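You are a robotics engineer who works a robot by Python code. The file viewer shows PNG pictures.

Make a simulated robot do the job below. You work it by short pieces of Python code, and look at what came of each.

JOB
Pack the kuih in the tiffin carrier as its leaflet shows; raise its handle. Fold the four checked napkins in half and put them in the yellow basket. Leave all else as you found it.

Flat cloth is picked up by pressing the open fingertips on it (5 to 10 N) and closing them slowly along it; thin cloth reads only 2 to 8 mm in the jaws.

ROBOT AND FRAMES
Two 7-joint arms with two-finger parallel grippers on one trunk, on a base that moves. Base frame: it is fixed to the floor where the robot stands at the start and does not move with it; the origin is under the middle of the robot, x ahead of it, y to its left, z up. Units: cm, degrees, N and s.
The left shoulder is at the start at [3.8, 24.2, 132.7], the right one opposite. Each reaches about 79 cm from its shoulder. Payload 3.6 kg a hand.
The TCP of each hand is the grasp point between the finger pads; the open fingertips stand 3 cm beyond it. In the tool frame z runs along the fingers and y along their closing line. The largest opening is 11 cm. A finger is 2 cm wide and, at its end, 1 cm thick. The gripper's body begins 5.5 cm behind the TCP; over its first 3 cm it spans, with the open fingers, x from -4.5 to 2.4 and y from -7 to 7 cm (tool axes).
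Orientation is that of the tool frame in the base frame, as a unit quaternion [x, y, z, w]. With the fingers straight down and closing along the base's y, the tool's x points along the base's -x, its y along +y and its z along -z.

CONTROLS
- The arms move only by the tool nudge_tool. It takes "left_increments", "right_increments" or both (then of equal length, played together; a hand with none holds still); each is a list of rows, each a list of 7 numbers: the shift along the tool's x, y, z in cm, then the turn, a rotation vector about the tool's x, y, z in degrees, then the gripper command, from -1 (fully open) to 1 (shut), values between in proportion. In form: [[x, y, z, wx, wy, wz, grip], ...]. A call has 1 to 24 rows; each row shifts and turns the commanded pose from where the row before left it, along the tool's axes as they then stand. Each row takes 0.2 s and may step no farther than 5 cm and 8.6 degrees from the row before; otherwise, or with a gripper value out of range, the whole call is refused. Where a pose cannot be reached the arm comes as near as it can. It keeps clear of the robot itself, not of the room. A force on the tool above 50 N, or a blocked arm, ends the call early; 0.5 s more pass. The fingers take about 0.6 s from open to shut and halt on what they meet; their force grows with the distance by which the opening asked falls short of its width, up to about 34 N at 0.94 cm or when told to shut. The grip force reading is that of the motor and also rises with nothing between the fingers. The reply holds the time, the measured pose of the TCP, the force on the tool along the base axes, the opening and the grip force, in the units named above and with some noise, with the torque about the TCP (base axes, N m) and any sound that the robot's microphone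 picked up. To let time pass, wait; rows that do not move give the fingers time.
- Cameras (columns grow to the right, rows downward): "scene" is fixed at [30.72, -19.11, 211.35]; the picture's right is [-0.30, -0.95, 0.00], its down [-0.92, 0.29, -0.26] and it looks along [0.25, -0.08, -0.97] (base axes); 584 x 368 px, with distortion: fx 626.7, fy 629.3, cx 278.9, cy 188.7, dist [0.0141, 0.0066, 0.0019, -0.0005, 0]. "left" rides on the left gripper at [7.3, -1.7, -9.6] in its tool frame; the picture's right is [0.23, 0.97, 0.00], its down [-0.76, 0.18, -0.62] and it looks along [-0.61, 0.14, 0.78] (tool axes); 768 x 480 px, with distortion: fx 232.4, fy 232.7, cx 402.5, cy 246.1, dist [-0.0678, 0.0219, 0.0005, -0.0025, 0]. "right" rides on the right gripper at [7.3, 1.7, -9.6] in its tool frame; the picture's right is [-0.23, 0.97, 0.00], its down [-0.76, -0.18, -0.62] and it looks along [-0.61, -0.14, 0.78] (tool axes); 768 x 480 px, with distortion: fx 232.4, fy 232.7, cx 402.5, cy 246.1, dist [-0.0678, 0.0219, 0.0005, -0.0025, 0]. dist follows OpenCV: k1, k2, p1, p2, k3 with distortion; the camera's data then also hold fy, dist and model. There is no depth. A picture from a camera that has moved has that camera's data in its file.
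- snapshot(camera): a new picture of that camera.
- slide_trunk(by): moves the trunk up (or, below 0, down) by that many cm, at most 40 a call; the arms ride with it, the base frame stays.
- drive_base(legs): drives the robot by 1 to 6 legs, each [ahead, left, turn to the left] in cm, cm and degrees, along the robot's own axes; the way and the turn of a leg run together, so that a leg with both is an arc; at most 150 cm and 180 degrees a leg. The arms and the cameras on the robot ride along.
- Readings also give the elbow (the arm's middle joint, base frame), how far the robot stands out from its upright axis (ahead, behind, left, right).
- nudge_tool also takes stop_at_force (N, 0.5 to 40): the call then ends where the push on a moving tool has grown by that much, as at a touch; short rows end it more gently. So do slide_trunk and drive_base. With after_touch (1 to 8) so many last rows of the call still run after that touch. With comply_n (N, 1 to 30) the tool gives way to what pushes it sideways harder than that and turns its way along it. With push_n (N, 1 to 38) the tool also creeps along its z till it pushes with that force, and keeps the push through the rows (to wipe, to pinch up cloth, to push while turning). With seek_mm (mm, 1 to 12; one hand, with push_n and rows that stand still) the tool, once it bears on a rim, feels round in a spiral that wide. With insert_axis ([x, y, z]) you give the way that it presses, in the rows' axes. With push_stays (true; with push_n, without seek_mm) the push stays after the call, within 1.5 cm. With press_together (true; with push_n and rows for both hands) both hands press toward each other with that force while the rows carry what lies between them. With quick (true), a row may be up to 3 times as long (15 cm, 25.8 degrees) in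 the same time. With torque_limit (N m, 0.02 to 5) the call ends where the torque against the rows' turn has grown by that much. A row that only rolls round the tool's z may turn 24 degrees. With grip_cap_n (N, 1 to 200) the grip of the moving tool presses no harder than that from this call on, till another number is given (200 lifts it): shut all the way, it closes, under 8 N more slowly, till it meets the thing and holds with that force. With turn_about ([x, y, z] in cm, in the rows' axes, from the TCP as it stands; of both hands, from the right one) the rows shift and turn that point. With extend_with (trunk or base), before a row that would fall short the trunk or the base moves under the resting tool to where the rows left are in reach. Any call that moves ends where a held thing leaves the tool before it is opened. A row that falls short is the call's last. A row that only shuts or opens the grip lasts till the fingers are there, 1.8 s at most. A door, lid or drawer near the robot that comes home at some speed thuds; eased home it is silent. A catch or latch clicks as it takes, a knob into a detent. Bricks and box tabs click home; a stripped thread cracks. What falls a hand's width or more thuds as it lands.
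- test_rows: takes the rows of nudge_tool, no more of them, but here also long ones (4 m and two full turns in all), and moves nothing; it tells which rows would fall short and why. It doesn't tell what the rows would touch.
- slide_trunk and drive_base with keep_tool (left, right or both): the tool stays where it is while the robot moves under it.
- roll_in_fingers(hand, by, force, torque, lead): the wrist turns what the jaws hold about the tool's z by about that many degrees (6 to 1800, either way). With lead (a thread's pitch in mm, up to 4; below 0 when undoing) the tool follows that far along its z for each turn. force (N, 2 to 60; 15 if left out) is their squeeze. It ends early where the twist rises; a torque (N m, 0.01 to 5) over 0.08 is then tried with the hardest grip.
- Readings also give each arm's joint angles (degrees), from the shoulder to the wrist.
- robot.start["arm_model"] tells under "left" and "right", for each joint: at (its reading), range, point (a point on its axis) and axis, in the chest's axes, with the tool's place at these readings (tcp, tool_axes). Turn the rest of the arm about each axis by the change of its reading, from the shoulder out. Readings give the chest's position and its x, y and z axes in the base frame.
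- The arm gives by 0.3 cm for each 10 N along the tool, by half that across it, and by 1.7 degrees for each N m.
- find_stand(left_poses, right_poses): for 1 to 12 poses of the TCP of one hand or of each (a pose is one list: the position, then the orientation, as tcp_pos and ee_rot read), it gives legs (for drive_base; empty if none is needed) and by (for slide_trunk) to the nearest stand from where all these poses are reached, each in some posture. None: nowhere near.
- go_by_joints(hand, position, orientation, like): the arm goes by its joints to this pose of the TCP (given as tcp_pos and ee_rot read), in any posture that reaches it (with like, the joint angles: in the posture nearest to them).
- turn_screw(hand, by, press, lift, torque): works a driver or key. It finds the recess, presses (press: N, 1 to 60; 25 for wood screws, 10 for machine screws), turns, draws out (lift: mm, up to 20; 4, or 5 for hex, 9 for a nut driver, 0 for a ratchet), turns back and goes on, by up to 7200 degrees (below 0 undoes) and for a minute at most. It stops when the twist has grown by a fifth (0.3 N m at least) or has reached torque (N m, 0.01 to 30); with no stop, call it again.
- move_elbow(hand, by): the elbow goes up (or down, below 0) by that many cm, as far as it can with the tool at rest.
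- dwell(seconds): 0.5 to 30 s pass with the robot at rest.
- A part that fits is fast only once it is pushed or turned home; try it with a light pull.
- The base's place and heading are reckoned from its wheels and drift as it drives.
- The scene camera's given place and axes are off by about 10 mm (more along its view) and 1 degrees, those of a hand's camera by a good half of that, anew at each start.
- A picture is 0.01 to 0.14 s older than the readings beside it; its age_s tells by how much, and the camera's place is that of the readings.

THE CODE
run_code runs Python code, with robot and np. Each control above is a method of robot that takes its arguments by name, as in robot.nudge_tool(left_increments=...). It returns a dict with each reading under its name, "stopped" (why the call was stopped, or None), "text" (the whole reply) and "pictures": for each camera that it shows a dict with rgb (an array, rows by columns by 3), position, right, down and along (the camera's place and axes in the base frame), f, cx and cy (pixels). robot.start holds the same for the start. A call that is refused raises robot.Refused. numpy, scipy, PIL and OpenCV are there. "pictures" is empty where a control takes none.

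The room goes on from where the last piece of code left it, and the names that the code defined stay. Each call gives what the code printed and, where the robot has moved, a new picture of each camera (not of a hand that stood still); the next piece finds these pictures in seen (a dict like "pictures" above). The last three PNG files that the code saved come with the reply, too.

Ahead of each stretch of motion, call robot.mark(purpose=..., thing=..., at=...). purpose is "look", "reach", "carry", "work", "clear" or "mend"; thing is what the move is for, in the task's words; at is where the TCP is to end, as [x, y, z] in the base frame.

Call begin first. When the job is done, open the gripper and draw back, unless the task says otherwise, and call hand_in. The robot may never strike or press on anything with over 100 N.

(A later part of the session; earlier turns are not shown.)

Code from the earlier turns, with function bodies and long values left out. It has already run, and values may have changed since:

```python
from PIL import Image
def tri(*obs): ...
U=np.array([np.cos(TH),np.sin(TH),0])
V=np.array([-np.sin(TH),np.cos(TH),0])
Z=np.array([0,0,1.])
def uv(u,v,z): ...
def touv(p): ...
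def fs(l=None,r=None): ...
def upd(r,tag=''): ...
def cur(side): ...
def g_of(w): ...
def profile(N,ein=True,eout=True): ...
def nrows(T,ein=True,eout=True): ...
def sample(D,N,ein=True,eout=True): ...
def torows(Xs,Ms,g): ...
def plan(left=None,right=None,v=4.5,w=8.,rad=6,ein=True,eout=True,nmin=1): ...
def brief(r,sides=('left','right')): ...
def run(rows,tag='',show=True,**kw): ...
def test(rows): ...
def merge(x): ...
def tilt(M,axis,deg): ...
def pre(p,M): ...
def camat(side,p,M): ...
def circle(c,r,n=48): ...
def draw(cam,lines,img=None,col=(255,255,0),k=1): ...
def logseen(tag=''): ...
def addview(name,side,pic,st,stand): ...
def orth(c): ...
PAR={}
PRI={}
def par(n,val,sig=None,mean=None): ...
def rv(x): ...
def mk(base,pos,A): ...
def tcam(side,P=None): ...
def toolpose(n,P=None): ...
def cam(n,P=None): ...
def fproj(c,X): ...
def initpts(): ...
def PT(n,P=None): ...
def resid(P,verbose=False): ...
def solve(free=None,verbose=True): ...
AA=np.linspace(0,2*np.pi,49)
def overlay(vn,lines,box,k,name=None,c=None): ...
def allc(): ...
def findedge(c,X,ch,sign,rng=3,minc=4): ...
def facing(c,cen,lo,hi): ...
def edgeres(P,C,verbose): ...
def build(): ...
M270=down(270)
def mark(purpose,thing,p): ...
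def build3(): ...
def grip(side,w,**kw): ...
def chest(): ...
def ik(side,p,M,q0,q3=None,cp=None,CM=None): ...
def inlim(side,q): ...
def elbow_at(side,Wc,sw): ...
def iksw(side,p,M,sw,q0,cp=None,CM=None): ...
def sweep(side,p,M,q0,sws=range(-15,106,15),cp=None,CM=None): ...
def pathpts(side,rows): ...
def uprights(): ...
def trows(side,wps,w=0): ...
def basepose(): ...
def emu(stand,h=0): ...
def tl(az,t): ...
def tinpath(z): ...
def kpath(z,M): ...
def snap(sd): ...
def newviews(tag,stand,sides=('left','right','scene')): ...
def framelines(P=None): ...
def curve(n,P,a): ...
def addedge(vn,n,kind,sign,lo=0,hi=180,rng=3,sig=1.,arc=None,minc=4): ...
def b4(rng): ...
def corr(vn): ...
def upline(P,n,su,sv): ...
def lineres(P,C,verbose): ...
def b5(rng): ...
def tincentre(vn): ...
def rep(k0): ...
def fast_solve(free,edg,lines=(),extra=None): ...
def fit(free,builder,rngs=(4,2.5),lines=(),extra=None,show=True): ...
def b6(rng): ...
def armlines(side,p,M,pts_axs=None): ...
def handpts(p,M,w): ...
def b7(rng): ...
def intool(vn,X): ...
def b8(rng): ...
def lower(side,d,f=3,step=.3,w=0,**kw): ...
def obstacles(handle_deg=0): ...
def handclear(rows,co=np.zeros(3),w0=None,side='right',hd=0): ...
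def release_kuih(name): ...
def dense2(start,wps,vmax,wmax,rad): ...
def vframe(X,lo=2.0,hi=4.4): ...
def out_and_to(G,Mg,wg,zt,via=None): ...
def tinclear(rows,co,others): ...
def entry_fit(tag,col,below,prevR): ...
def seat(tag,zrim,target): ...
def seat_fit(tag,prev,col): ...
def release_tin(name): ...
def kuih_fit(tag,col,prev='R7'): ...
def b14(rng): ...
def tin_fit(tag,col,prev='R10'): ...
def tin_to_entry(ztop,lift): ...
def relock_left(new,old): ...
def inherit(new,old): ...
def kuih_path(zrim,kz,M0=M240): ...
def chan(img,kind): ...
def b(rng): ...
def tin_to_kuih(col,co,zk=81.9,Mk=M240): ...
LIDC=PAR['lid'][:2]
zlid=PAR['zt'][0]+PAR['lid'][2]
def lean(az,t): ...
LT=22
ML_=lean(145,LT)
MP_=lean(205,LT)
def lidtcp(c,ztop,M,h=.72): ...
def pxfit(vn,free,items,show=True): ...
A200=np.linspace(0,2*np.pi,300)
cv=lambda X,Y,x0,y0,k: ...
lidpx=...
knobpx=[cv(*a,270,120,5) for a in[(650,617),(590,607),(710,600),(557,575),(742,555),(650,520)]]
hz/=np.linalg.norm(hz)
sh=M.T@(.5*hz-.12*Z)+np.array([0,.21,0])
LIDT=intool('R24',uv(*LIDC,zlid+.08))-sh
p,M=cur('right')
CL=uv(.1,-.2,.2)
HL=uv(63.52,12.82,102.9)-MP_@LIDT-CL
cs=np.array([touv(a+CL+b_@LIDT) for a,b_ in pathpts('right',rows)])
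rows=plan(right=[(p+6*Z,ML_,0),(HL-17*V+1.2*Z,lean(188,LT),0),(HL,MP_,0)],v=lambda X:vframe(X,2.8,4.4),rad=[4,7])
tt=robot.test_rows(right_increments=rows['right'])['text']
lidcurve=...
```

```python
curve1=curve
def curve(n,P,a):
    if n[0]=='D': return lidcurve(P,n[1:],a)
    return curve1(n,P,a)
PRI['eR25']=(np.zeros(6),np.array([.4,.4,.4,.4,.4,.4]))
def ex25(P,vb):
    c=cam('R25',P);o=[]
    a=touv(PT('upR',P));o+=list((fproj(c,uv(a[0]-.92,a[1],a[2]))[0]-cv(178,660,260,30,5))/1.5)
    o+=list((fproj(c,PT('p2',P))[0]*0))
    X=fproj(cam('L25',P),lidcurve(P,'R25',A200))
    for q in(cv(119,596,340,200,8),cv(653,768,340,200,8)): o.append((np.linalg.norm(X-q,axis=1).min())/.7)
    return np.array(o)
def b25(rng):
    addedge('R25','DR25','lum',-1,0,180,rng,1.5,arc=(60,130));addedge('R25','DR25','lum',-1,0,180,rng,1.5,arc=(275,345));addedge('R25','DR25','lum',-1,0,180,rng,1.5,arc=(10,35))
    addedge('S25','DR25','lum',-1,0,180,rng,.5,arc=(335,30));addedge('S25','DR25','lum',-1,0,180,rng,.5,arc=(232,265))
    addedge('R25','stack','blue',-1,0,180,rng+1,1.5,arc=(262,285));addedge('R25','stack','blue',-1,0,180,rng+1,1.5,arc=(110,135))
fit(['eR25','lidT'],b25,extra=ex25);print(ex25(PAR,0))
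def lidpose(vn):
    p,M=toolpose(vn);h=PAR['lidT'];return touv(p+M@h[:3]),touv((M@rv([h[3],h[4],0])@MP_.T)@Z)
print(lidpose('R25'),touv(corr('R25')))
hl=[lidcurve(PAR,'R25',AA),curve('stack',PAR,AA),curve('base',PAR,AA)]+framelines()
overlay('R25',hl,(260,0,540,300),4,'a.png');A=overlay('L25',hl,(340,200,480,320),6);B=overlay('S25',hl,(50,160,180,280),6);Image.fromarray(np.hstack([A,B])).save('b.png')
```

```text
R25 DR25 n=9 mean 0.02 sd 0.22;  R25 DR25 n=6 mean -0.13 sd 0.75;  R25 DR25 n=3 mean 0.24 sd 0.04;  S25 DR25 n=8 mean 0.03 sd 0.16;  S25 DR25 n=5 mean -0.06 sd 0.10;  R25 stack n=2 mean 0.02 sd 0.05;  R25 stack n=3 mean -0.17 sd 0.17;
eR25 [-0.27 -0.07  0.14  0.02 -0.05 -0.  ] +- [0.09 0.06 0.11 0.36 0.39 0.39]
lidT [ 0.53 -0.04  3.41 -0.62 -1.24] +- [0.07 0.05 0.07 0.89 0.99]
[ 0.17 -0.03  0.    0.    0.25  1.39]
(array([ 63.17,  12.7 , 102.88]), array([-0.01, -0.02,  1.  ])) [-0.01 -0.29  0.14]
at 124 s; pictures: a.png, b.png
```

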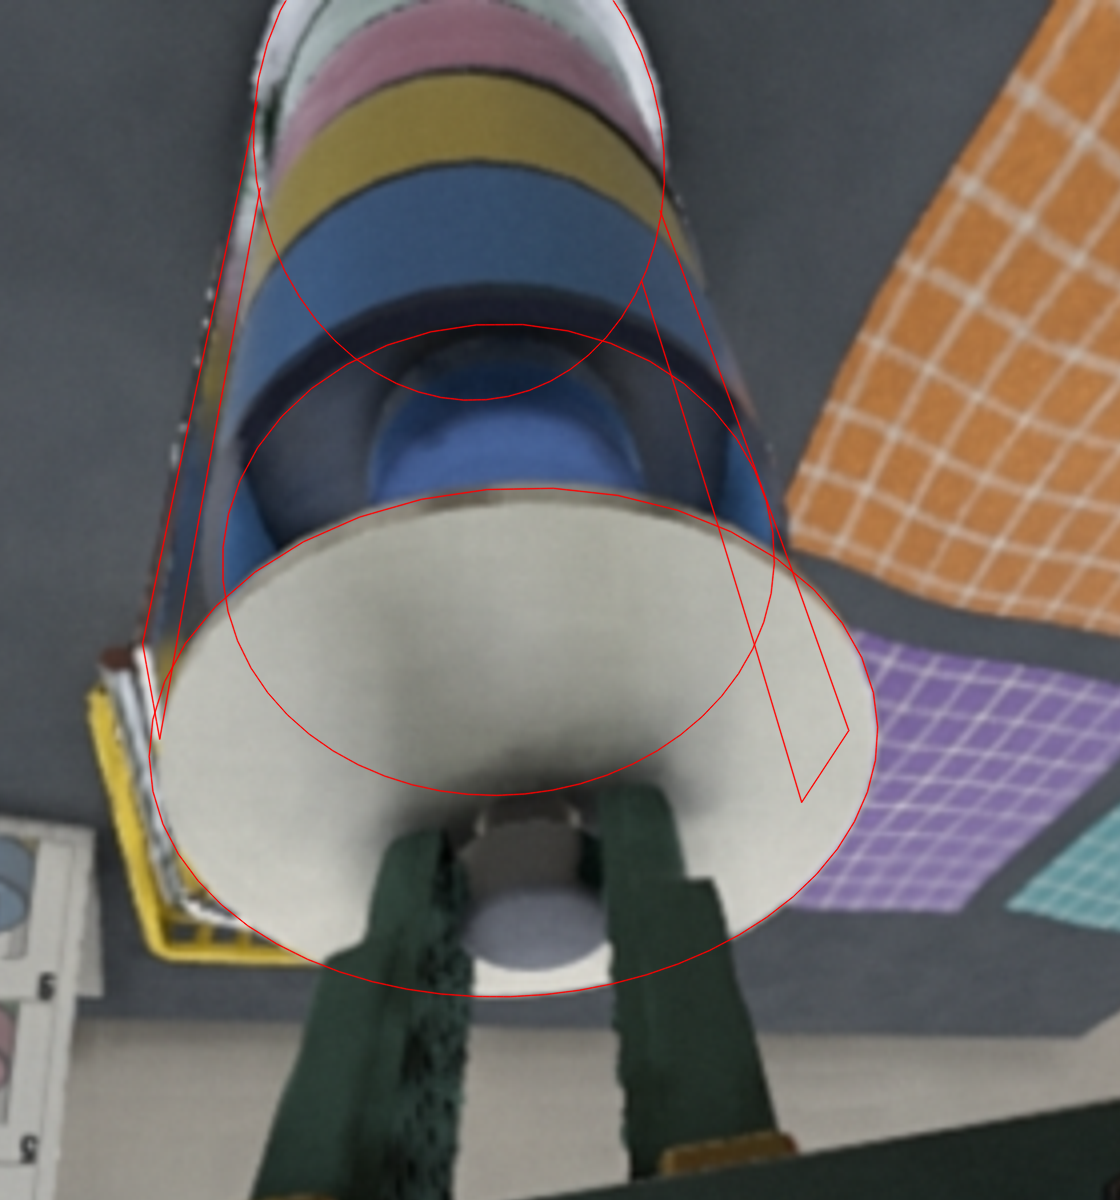

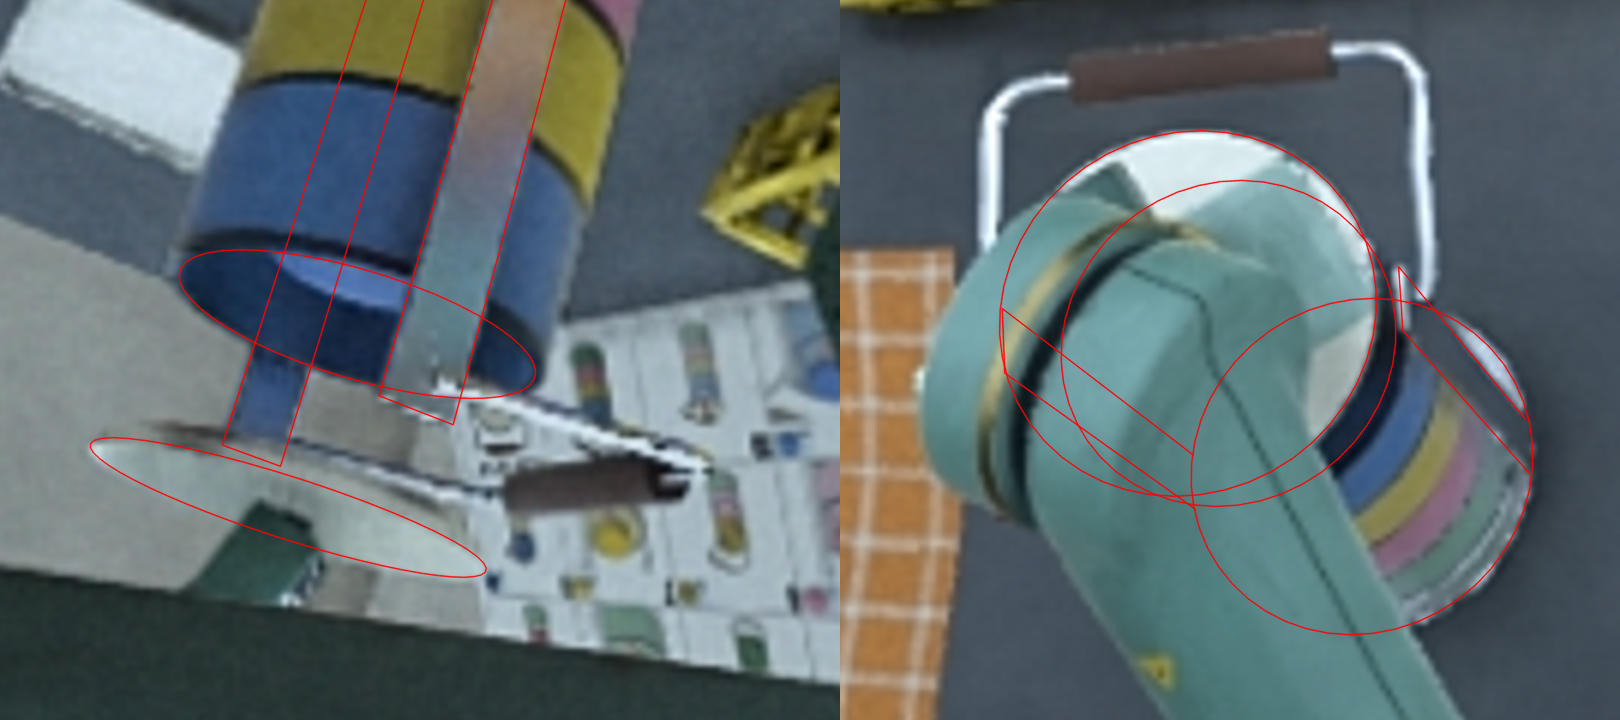

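```python
p,M=cur('right');d=uv(.31,.09,0)
rows=plan(right=[(p+d-1.0*Z,M,0),(p+d-5.8*Z,M,0)],v=.5,rad=.4,eout=False)
r=run(rows,'lidseat',stop_at_force=3.5)
P26=newviews('26',2);inherit('R26','R25');inherit('L26','L6');print(lidpose('R26'))
hl=[lidcurve(PAR,'R26',AA),curve('base',PAR,AA)]
overlay('R26',hl,(260,0,540,300),4,'a.png');A=overlay('L26',hl,(340,200,480,320),6);B=overlay('S26',hl,(50,160,180,280),6);Image.fromarray(np.hstack([A,B])).save('b.png')
```

```text
t 127.2 stopped: stopped in row 13 (right hand): the force on the tool changed by as much as was asked; the commanded pose now lies on the row's line, as far along as the tool got
 right uv[ 62.71  12.71 100.99] az 205.3 z[ 0.34  0.16 -0.93] F[-0.06 -0.22  0.2 ] M[0.03 0.04 0.02] open 2.29 gf 13.3 q[ -4  -2 -22 119 140 113 139] el[ 30.75  -0.23 109.3 ]
  | right joints allow a turn about the tool's z of: [0.0, -350.0]
  | stopped in row 13 (right hand): the force on the tool changed by as much as was asked; the commanded pose now lies on the row's line, as far along as the tool got
(array([63.44, 12.72, 97.77]), array([-0.02, -0.02,  1.  ]))
at 127 s; pictures: scene, right, a.png, b.png
```

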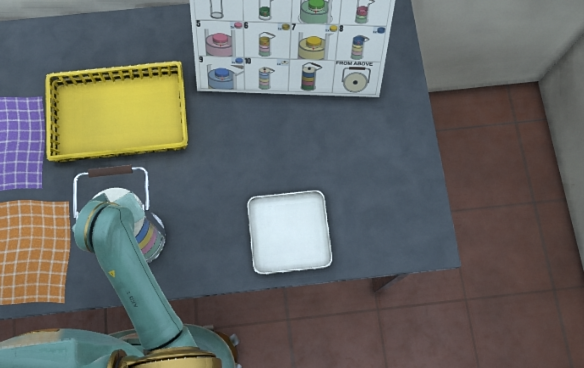

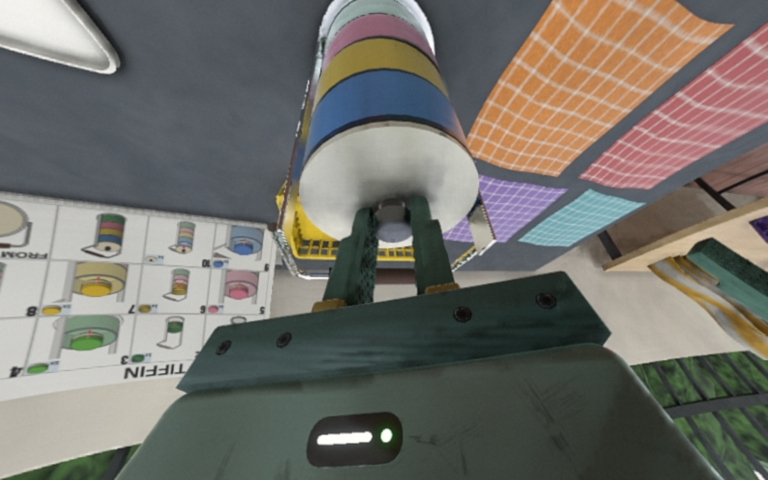

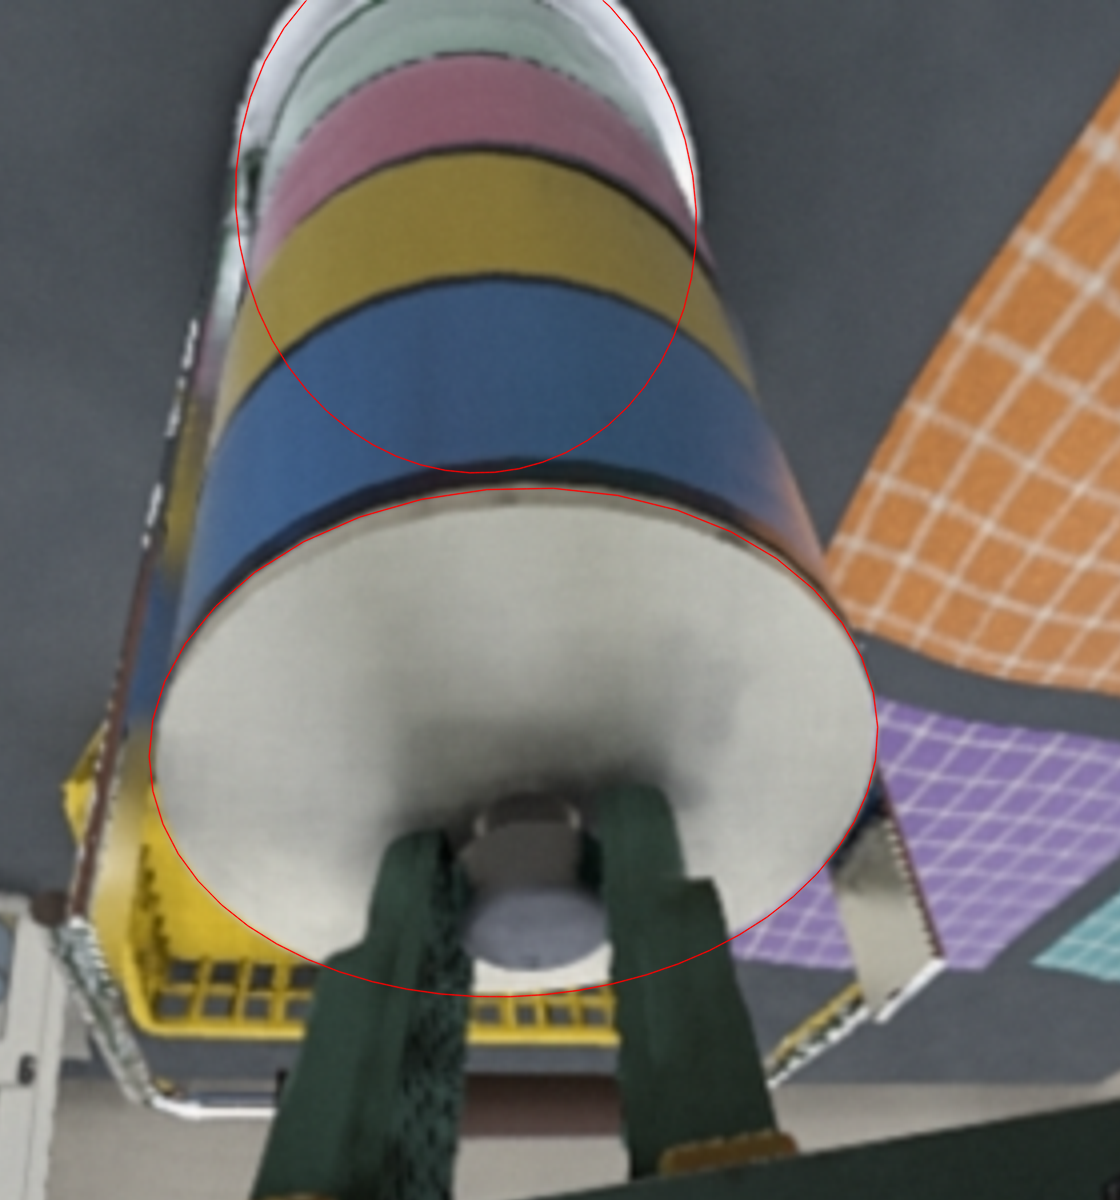

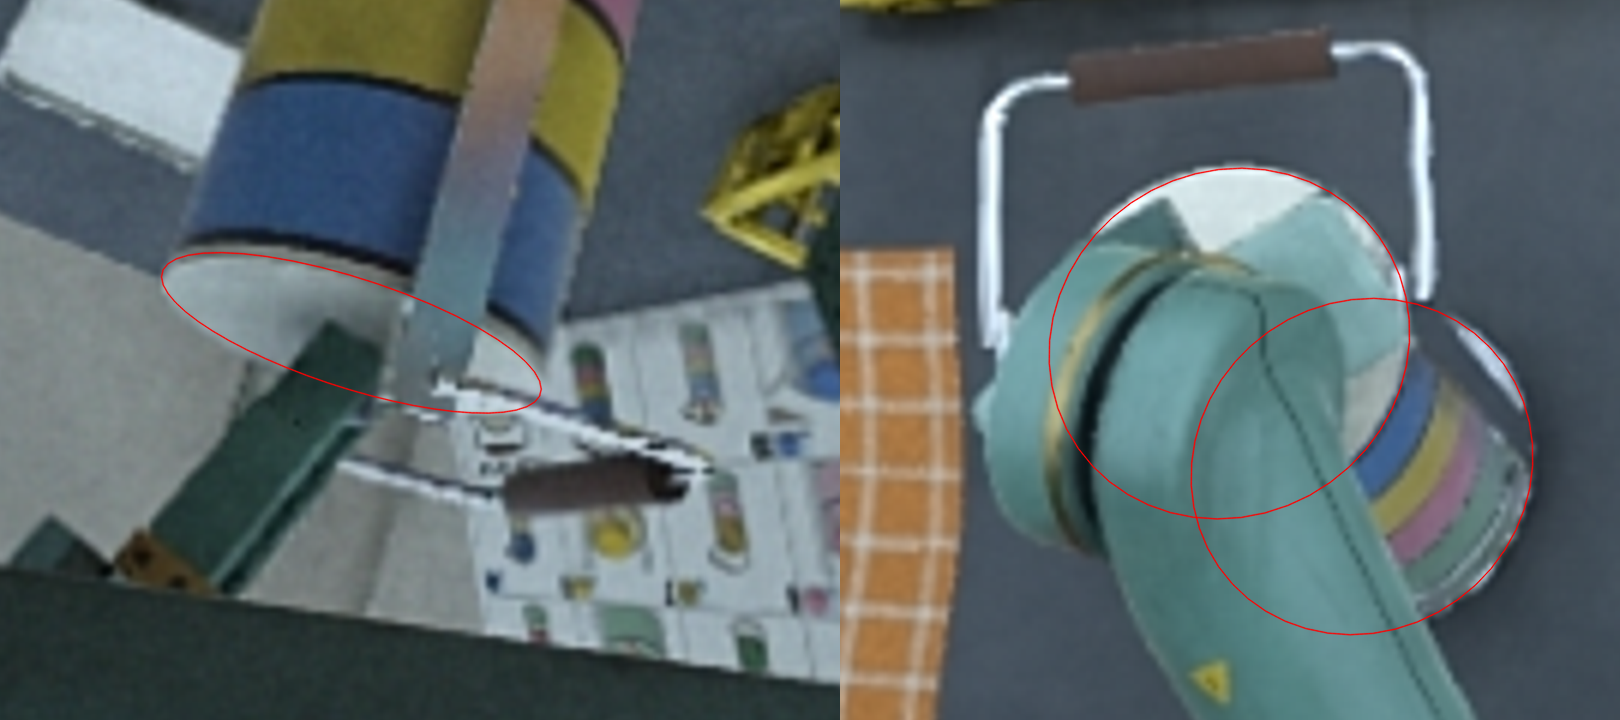

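```python
X,e=tri((cam('R21'),113.9,177.8),(cam('R22'),179,175.7),(cam('S'),147,209.4));print('right wire end',touv(X),e);WE=touv(X)
def hlines(piv,Rr,ang,vr=6.33,vl=19.33):
    c,s_=np.cos(np.radians(ang)),np.sin(np.radians(ang))
    def P_(t,v,du=0,dz=0): return uv(piv[0]+(v-12.83)*.0143+t*c+du,v,piv[1]+t*s_+dz)
    Ls=[[P_(0,vr),P_(Rr-1,vr),P_(Rr,vr+1),P_(Rr,vl-1),P_(Rr-1,vl),P_(0,vl)]]
    for v in(8.95,16.7): Ls.append([P_(Rr,v,.75*np.cos(a),.75*np.sin(a)) for a in AA])
    return Ls
HLn=hlines((63.47,WE[2]),8.4,-2.5)
A=overlay('R21',HLn,(0,150,260,350),4);B=overlay('R22',HLn,(0,150,260,350),4);Image.fromarray(np.hstack([A,B])).save('a.png')
A=overlay('L23',HLn,(370,250,470,300),10);B=overlay('S24',HLn,(65,160,165,225),10);Image.fromarray(np.vstack([A,B])).save('b.png')
```

```text
right wire end [63.45  6.24 99.94] [0.01, 0.04, 0.03]
at 127 s; pictures: b.png
```

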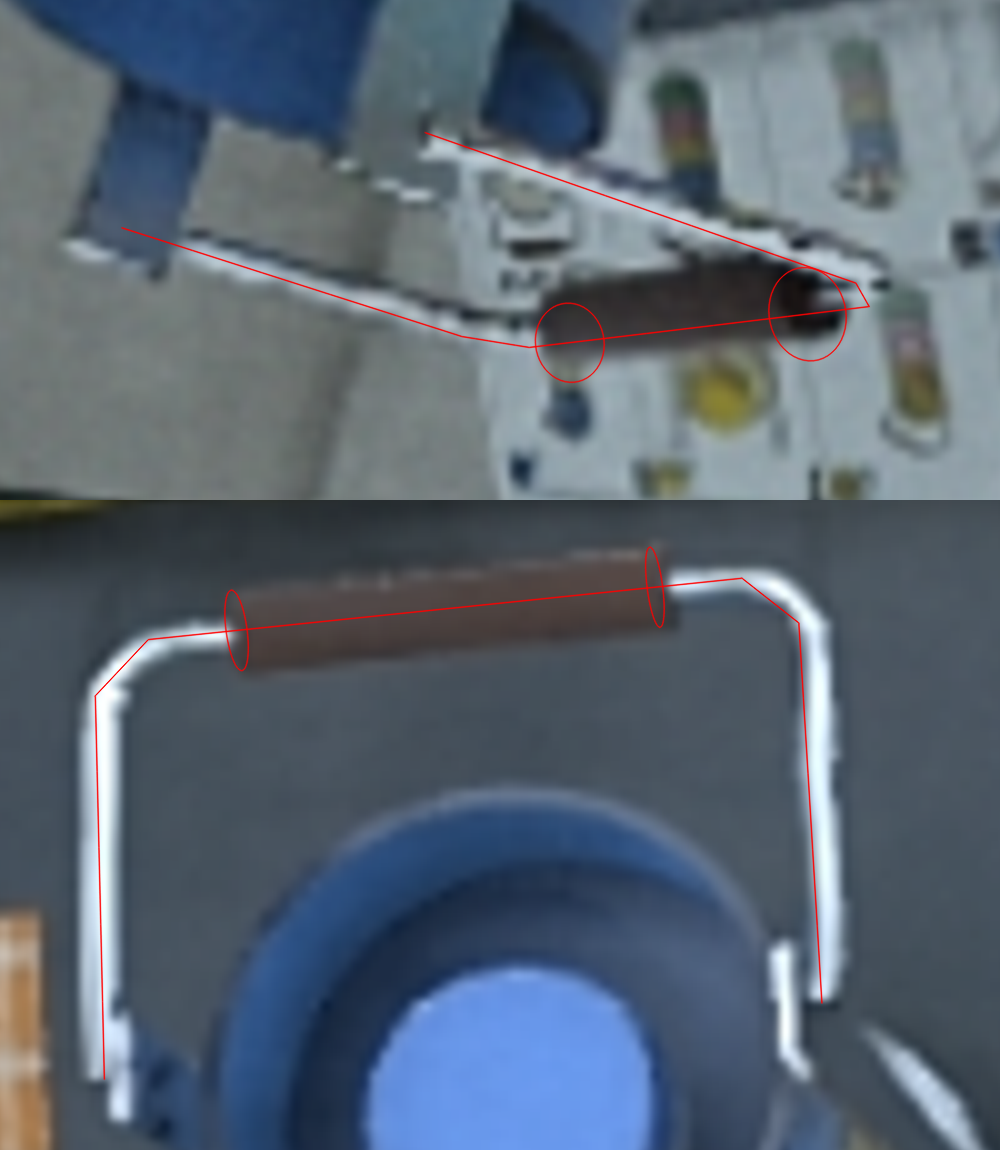

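```python
mark('clear','lid of the tiffin carrier',cur('right')[0]+5*Z)
r=run({'right':[[0,0,0,0,0,0,g_of(3)],[0,0,0,0,0,0,g_of(3.6)],[0,0,0,0,0,0,g_of(3.6)]]})
CH=uv(.25,-.25,.15)
BAR=uv(71.92,12.83,99.2);G=BAR+1.7*Z-CH
p,M=cur('right')
rows=plan(right=[(p+3.6*Z,M,3.6),(G+4.6*Z,M270,2.9),(G,M270,2.9)],v=2.2,w=7,rad=[1.5,1.5])
tt=robot.test_rows(right_increments=rows['right'])['text'];print(len(rows['right']),tt)
for a,b_ in pathpts('right',rows): print(touv(a+3*b_[:,2]+CH),end=' ')
def arc(a0,a1,t0,t1,n,bar_told,inT):
    piv=bar_told-8.45*(np.cos(np.radians(a0))*U+np.sin(np.radians(a0))*Z);out=[]
    for f in np.linspace(0,1,n+1)[1:]:
        a=np.radians(a0+(a1-a0)*f);Mt=tilt(M270,V,-(t0+(t1-t0)*f))
        out.append((piv+8.45*(np.cos(a)*U+np.sin(a)*Z)-Mt@inT,Mt))
    return out
ar=arc(-5,90,0,32,6,BAR-CH,np.array([0,0,1.7]));print('\n',touv(ar[-1][0]),touv(ar[-1][1][:,2]))
print(trows('right',[(p+3.6*Z,M),(G+4.6*Z,M270),(G,M270)]+ar+[(ar[-1][0]-5*ar[-1][1][:,2],ar[-1][1])]))
```

```text
t 128.4 stopped: None
 right uv[ 62.76  12.75 101.  ] az 205.3 z[ 0.34  0.16 -0.93] F[ 0.24 -0.16  0.4 ] M[0.03 0.06 0.02] open 3.6 gf 0.0 q[ -4  -2 -23 119 140 113 139] el[ 30.85  -0.22 109.29]
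  | right joints allow a turn about the tool's z of: [0.0, -350.0]
15 every row is in reach
[64.03 12.97 98.37] [64.03 12.97 99.34] [ 64.13  12.97 101.17] [ 64.73  13.01 101.89] [ 65.41  13.04 102.04] [ 66.19  13.06 102.08] [ 66.98  13.07 102.12] [ 67.77  13.06 102.17] [ 68.56  13.04 102.23] [ 69.37  13.   102.29] [ 70.17  12.96 102.35] [ 70.95  12.9  102.38] [ 71.5   12.83 102.14] [ 71.92  12.83 100.28] [71.92 12.83 98.66] [71.92 12.83 97.9 ] 
 [ 62.35  13.08 109.68] [ 0.53  0.   -0.85]
every row is in reach
at 128 s; pictures: scene, right
```

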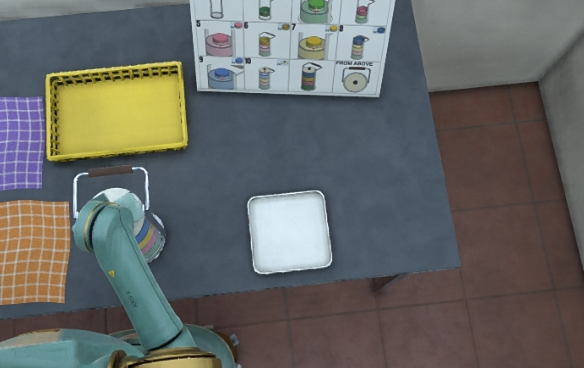

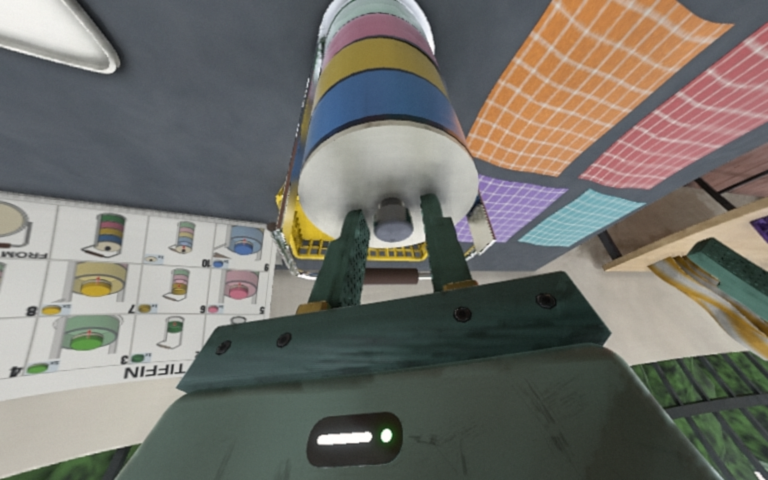

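```python
mark('reach','handle of the tiffin carrier',G);r=run(rows,'h')
P27=newviews('27',2);inherit('R27','R21');inherit('L27','L6');PAR.pop('heldR27');PRI.pop('heldR27')
par('lidS',[63.5,12.82,97.8-PAR['zt'][0],5.52],[.1,.1,.1,.01])
HLn=hlines((63.5,99.94),8.45,-5)
fit(['eR27'],lambda rng:addedge('R27','lidS','lum',-1,0,180,rng+2,1.5,arc=(300,60)),extra=lambda P,vb:(fproj(cam('R27',P),X)[0]*0))
print(touv(corr('R27')),intool('R27',BAR))
overlay('R27',HLn+[curve('lidS',PAR,AA)]+framelines(),(280,80,700,340),4,'a.png');overlay('L27',HLn,(360,230,490,320),8,'b.png')
```

```text
t 132.1 stopped: None
 right uv[ 71.59  13.08 100.75] az 269.9 z[ 0.  0. -1.] F[0.04 0.31 0.5 ] M[-0.03  0.01  0.  ] open 2.99 gf 0.1 q[ 28   2 -31  86 145 137  72] el[ 47.36  -1.86 113.9 ]
  | right joints allow a turn about the tool's z of: [60.0, -260.0]
  R27 lidS n=15 mean -0.01 sd 1.12;
eR27 [-0.19 -0.02  0.2   0.42 -0.42 -0.05] +- [0.05 0.12 0.2  0.25 0.25 0.25]
[ 0.07 -0.23  0.2 ] [ 0.05 -0.25  1.75]
at 132 s; pictures: scene, right, a.png, b.png
```

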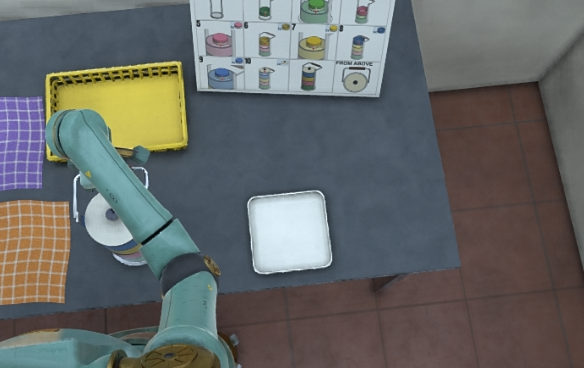

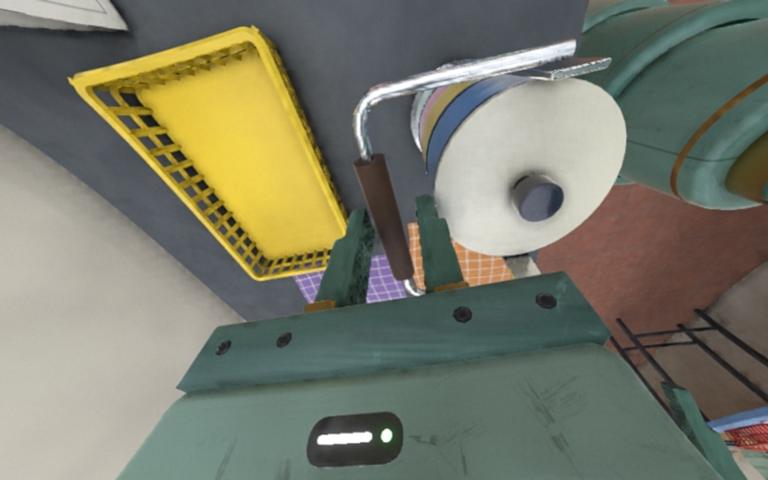

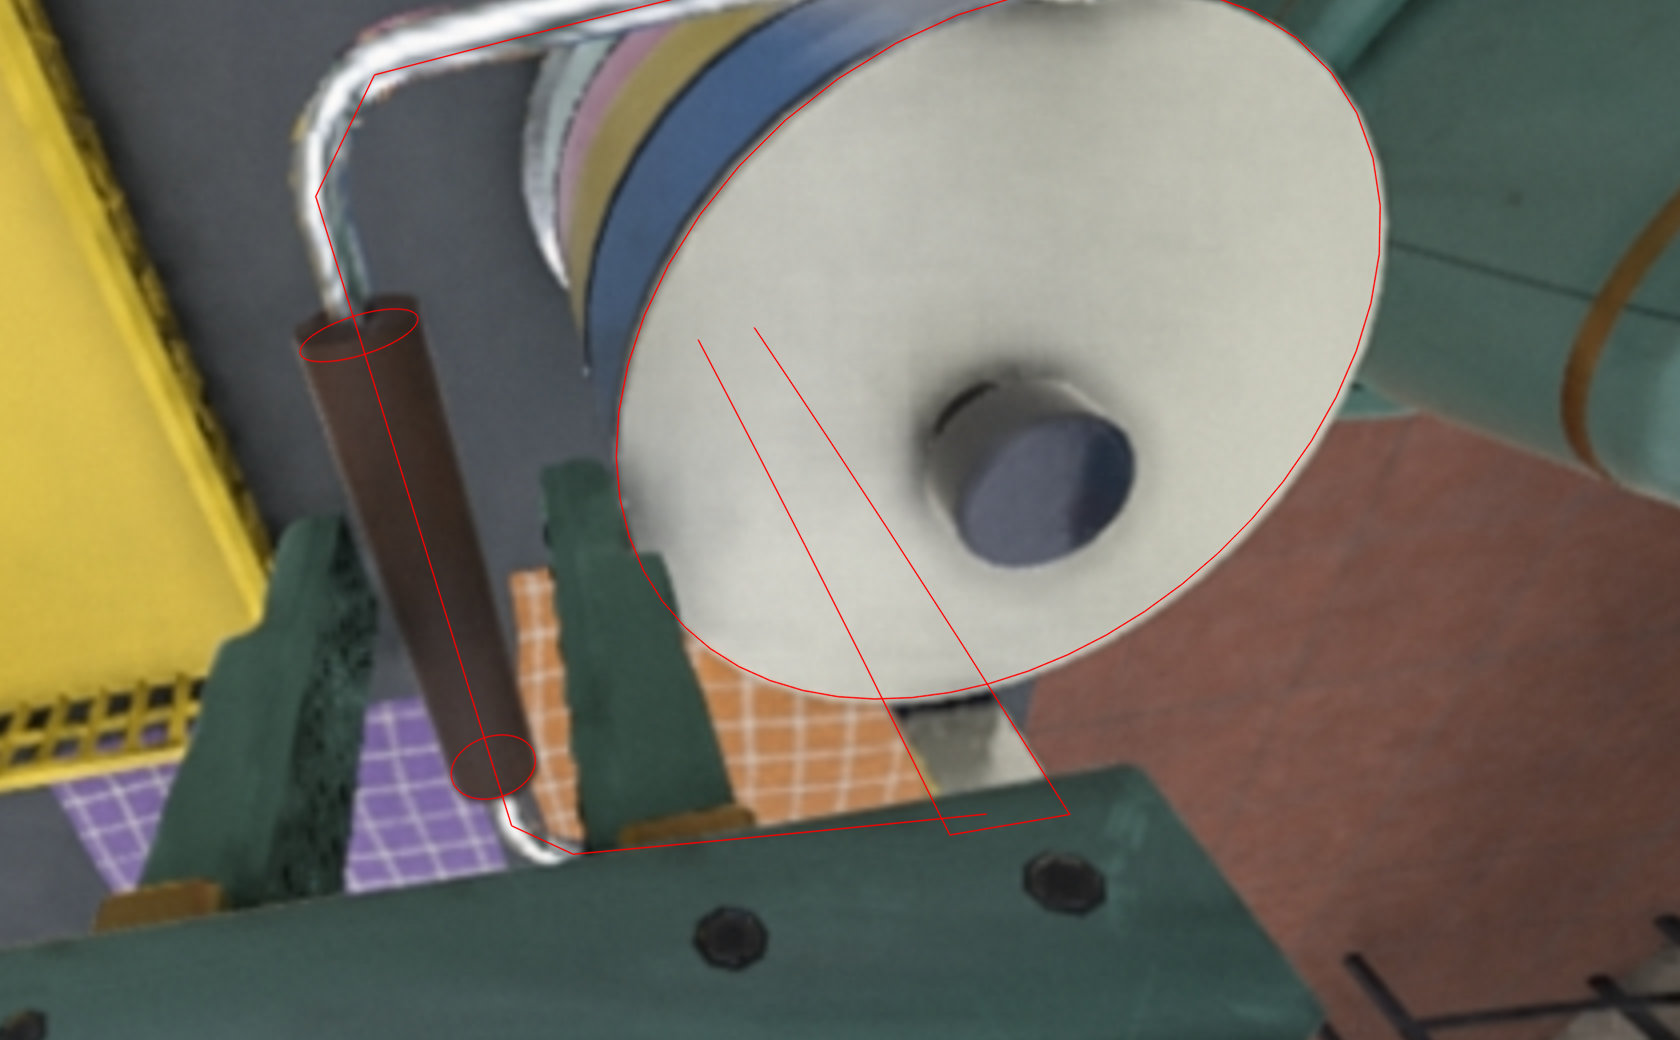

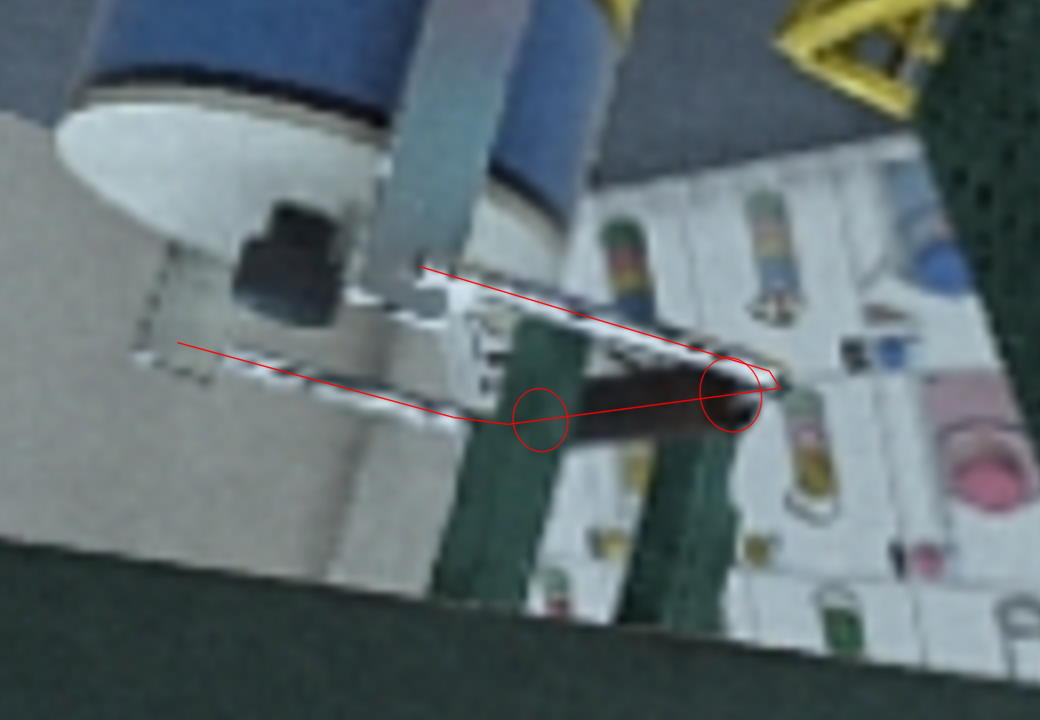

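```python
r=run({'right':[[0,-.25,0,0,0,0,g_of(2.2)],[0,0,0,0,0,0,1]]},grip_cap_n=6)
p,M=cur('right');inT=np.array([0,0,1.7]);bar=p+M@inT
PIV=bar-8.45*(np.cos(np.radians(-5))*U+np.sin(np.radians(-5))*Z)
def arcrows(a0,a1,t0,t1,n):
    p,M=cur('right');Xs=[p];Ms=[M];w=profile(n);fs=np.cumsum(w)/w.sum()
    for f in fs:
        a=np.radians(a0+(a1-a0)*f);Mt=tilt(M270,V,-(t0+(t1-t0)*f))
        Xs.append(PIV+8.45*(np.cos(a)*U+np.sin(a)*Z)-Mt@inT);Ms.append(Mt)
    return {'right':torows(np.array(Xs),np.array(Ms),np.zeros(n+1))},Xs[-1]
rows,end=arcrows(-5,84,0,30,22)
if 1.2<r['right_opening']<1.9:
    mark('work','handle of the tiffin carrier',end);r=run(rows,'arc',stop_at_force=5)
    P28=newviews('28',2);inherit('R28','R25');inherit('L28','L6')
    p,M=cur('right');b_=touv(p+M@inT-PIV);print('angle',np.degrees(np.arctan2(b_[2],b_[0])),np.hypot(b_[0],b_[2]))
    HLn=hlines((63.5,99.94),8.45,84)+framelines()+[curve('base',PAR,AA),curve('lidS',PAR,AA)]
    overlay('L28',HLn,(330,120,490,330),6,'b.png');overlay('S28',HLn,(40,150,180,280),6,'c.png')
```

```text
t 133.5 stopped: None
 right uv[ 71.84  13.1  100.72] az 269.8 z[-0.    0.01 -1.  ] F[-1.39 -0.68  0.2 ] M[ 0.06 -0.04 -0.04] open 1.54 gf 8.9 q[ 28   2 -31  85 145 136  72] el[ 47.5   -1.61 113.98]
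  | right joints allow a turn about the tool's z of: [60.0, -260.0]
t 137.6 stopped: stopped in row 14 (right hand): the force on the tool changed by as much as was asked; the commanded pose now lies on the row's line, as far along as the tool got
 right uv[ 68.85  13.14 107.71] az 270.1 z[ 0.31  0.   -0.95] F[3.41 1.29 2.6 ] M[ 0.03 -0.06 -0.03] open 1.54 gf 7.1 q[ 23   9 -38 113 134 141  76] el[ 44.66  -5.12 112.51]
  | right joints allow a turn about the tool's z of: [50.0, -280.0]
  | stopped in row 14 (right hand): the force on the tool changed by as much as was asked; the commanded pose now lies on the row's line, as far along as the tool got
angle 46.783117848271 8.698108169068735
at 138 s; pictures: scene, right, b.png, c.png
```

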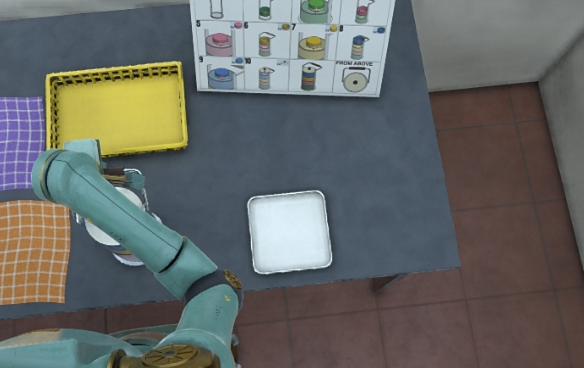

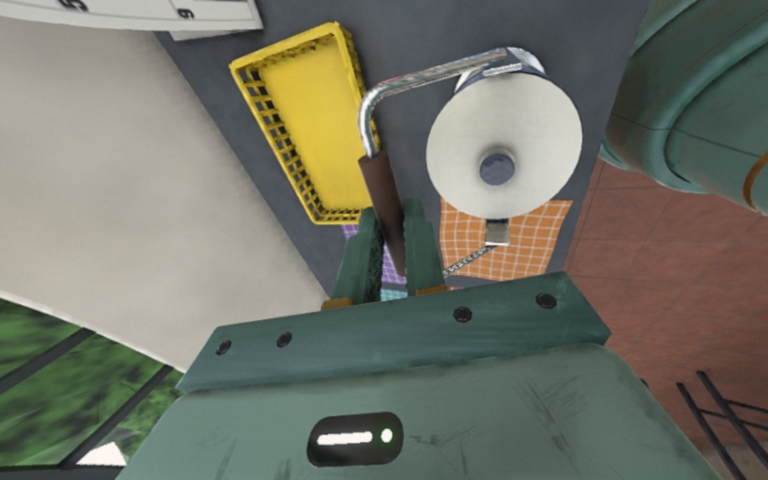

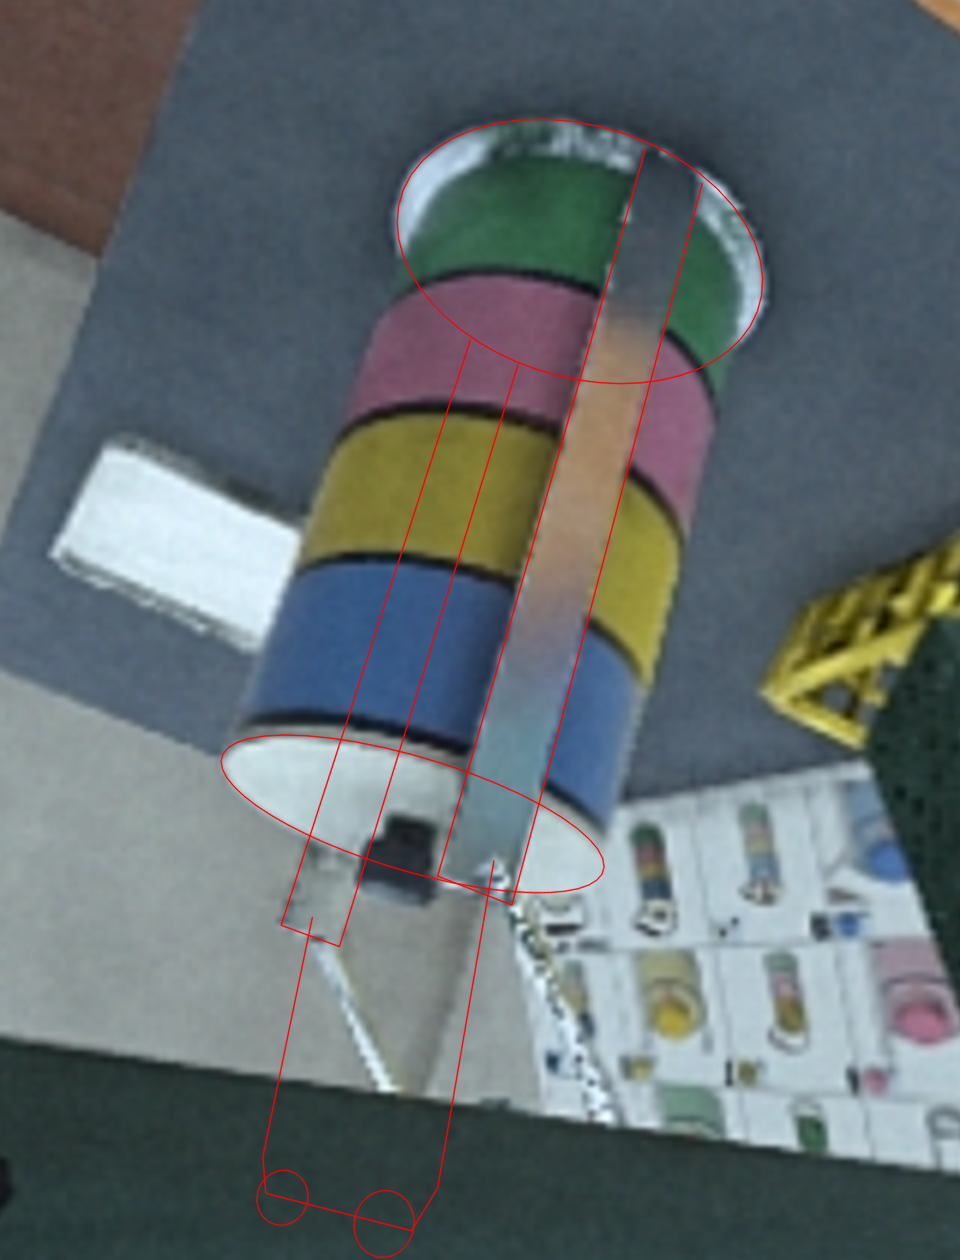

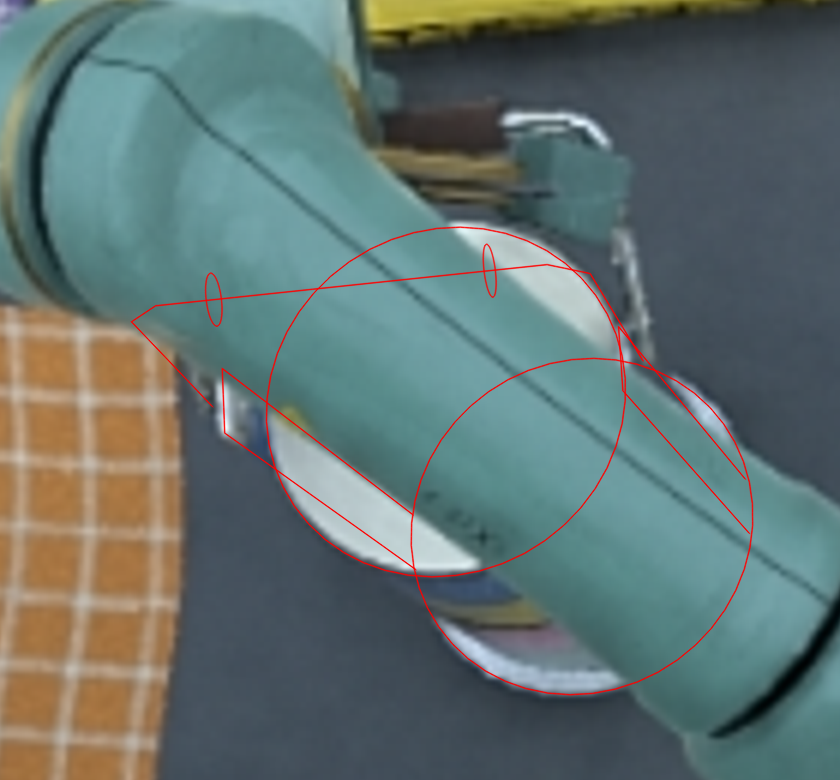

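```python
PRI['eR28']=(np.zeros(6),np.array([.4]*6))
par('hang',[47.],5)
def b28(rng):
    addedge('R28','lidS','lum',-1,0,180,rng+3,1.5,arc=(300,70));addedge('R28','lidS','lum',-1,0,180,rng+3,1.5,arc=(110,240))
fit(['eR28'],b28);print(touv(corr('R28')))
def barin(vn,ang):
    return intool(vn,uv(63.5+8.45*np.cos(np.radians(ang)),12.83,99.94+8.45*np.sin(np.radians(ang))))
for a in(44,46,48,50): print(a,barin('R28',a))
overlay('R28',hlines((63.5,99.94),8.45,47)+[curve('lidS',PAR,AA)]+framelines(),(320,20,620,310),5,'a.png')
overlay('L28',hlines((63.5,99.94),8.45,47)+framelines(),(360,250,460,320),10,'b.png')
```

```text
R28 lidS n=17 mean 0.02 sd 0.24;  R28 lidS n=18 mean 0.00 sd 0.19;
eR28 [-0.37  0.01  0.12  0.03  0.01  0.  ] +- [0.08 0.09 0.08 0.39 0.38 0.4 ]
[-0.12 -0.24  0.12]
44 [ 0.08 -0.17  2.18]
46 [ 0.08 -0.04  1.92]
48 [0.08 0.1  1.66]
50 [0.08 0.25 1.41]
at 138 s; pictures: a.png, b.png
```

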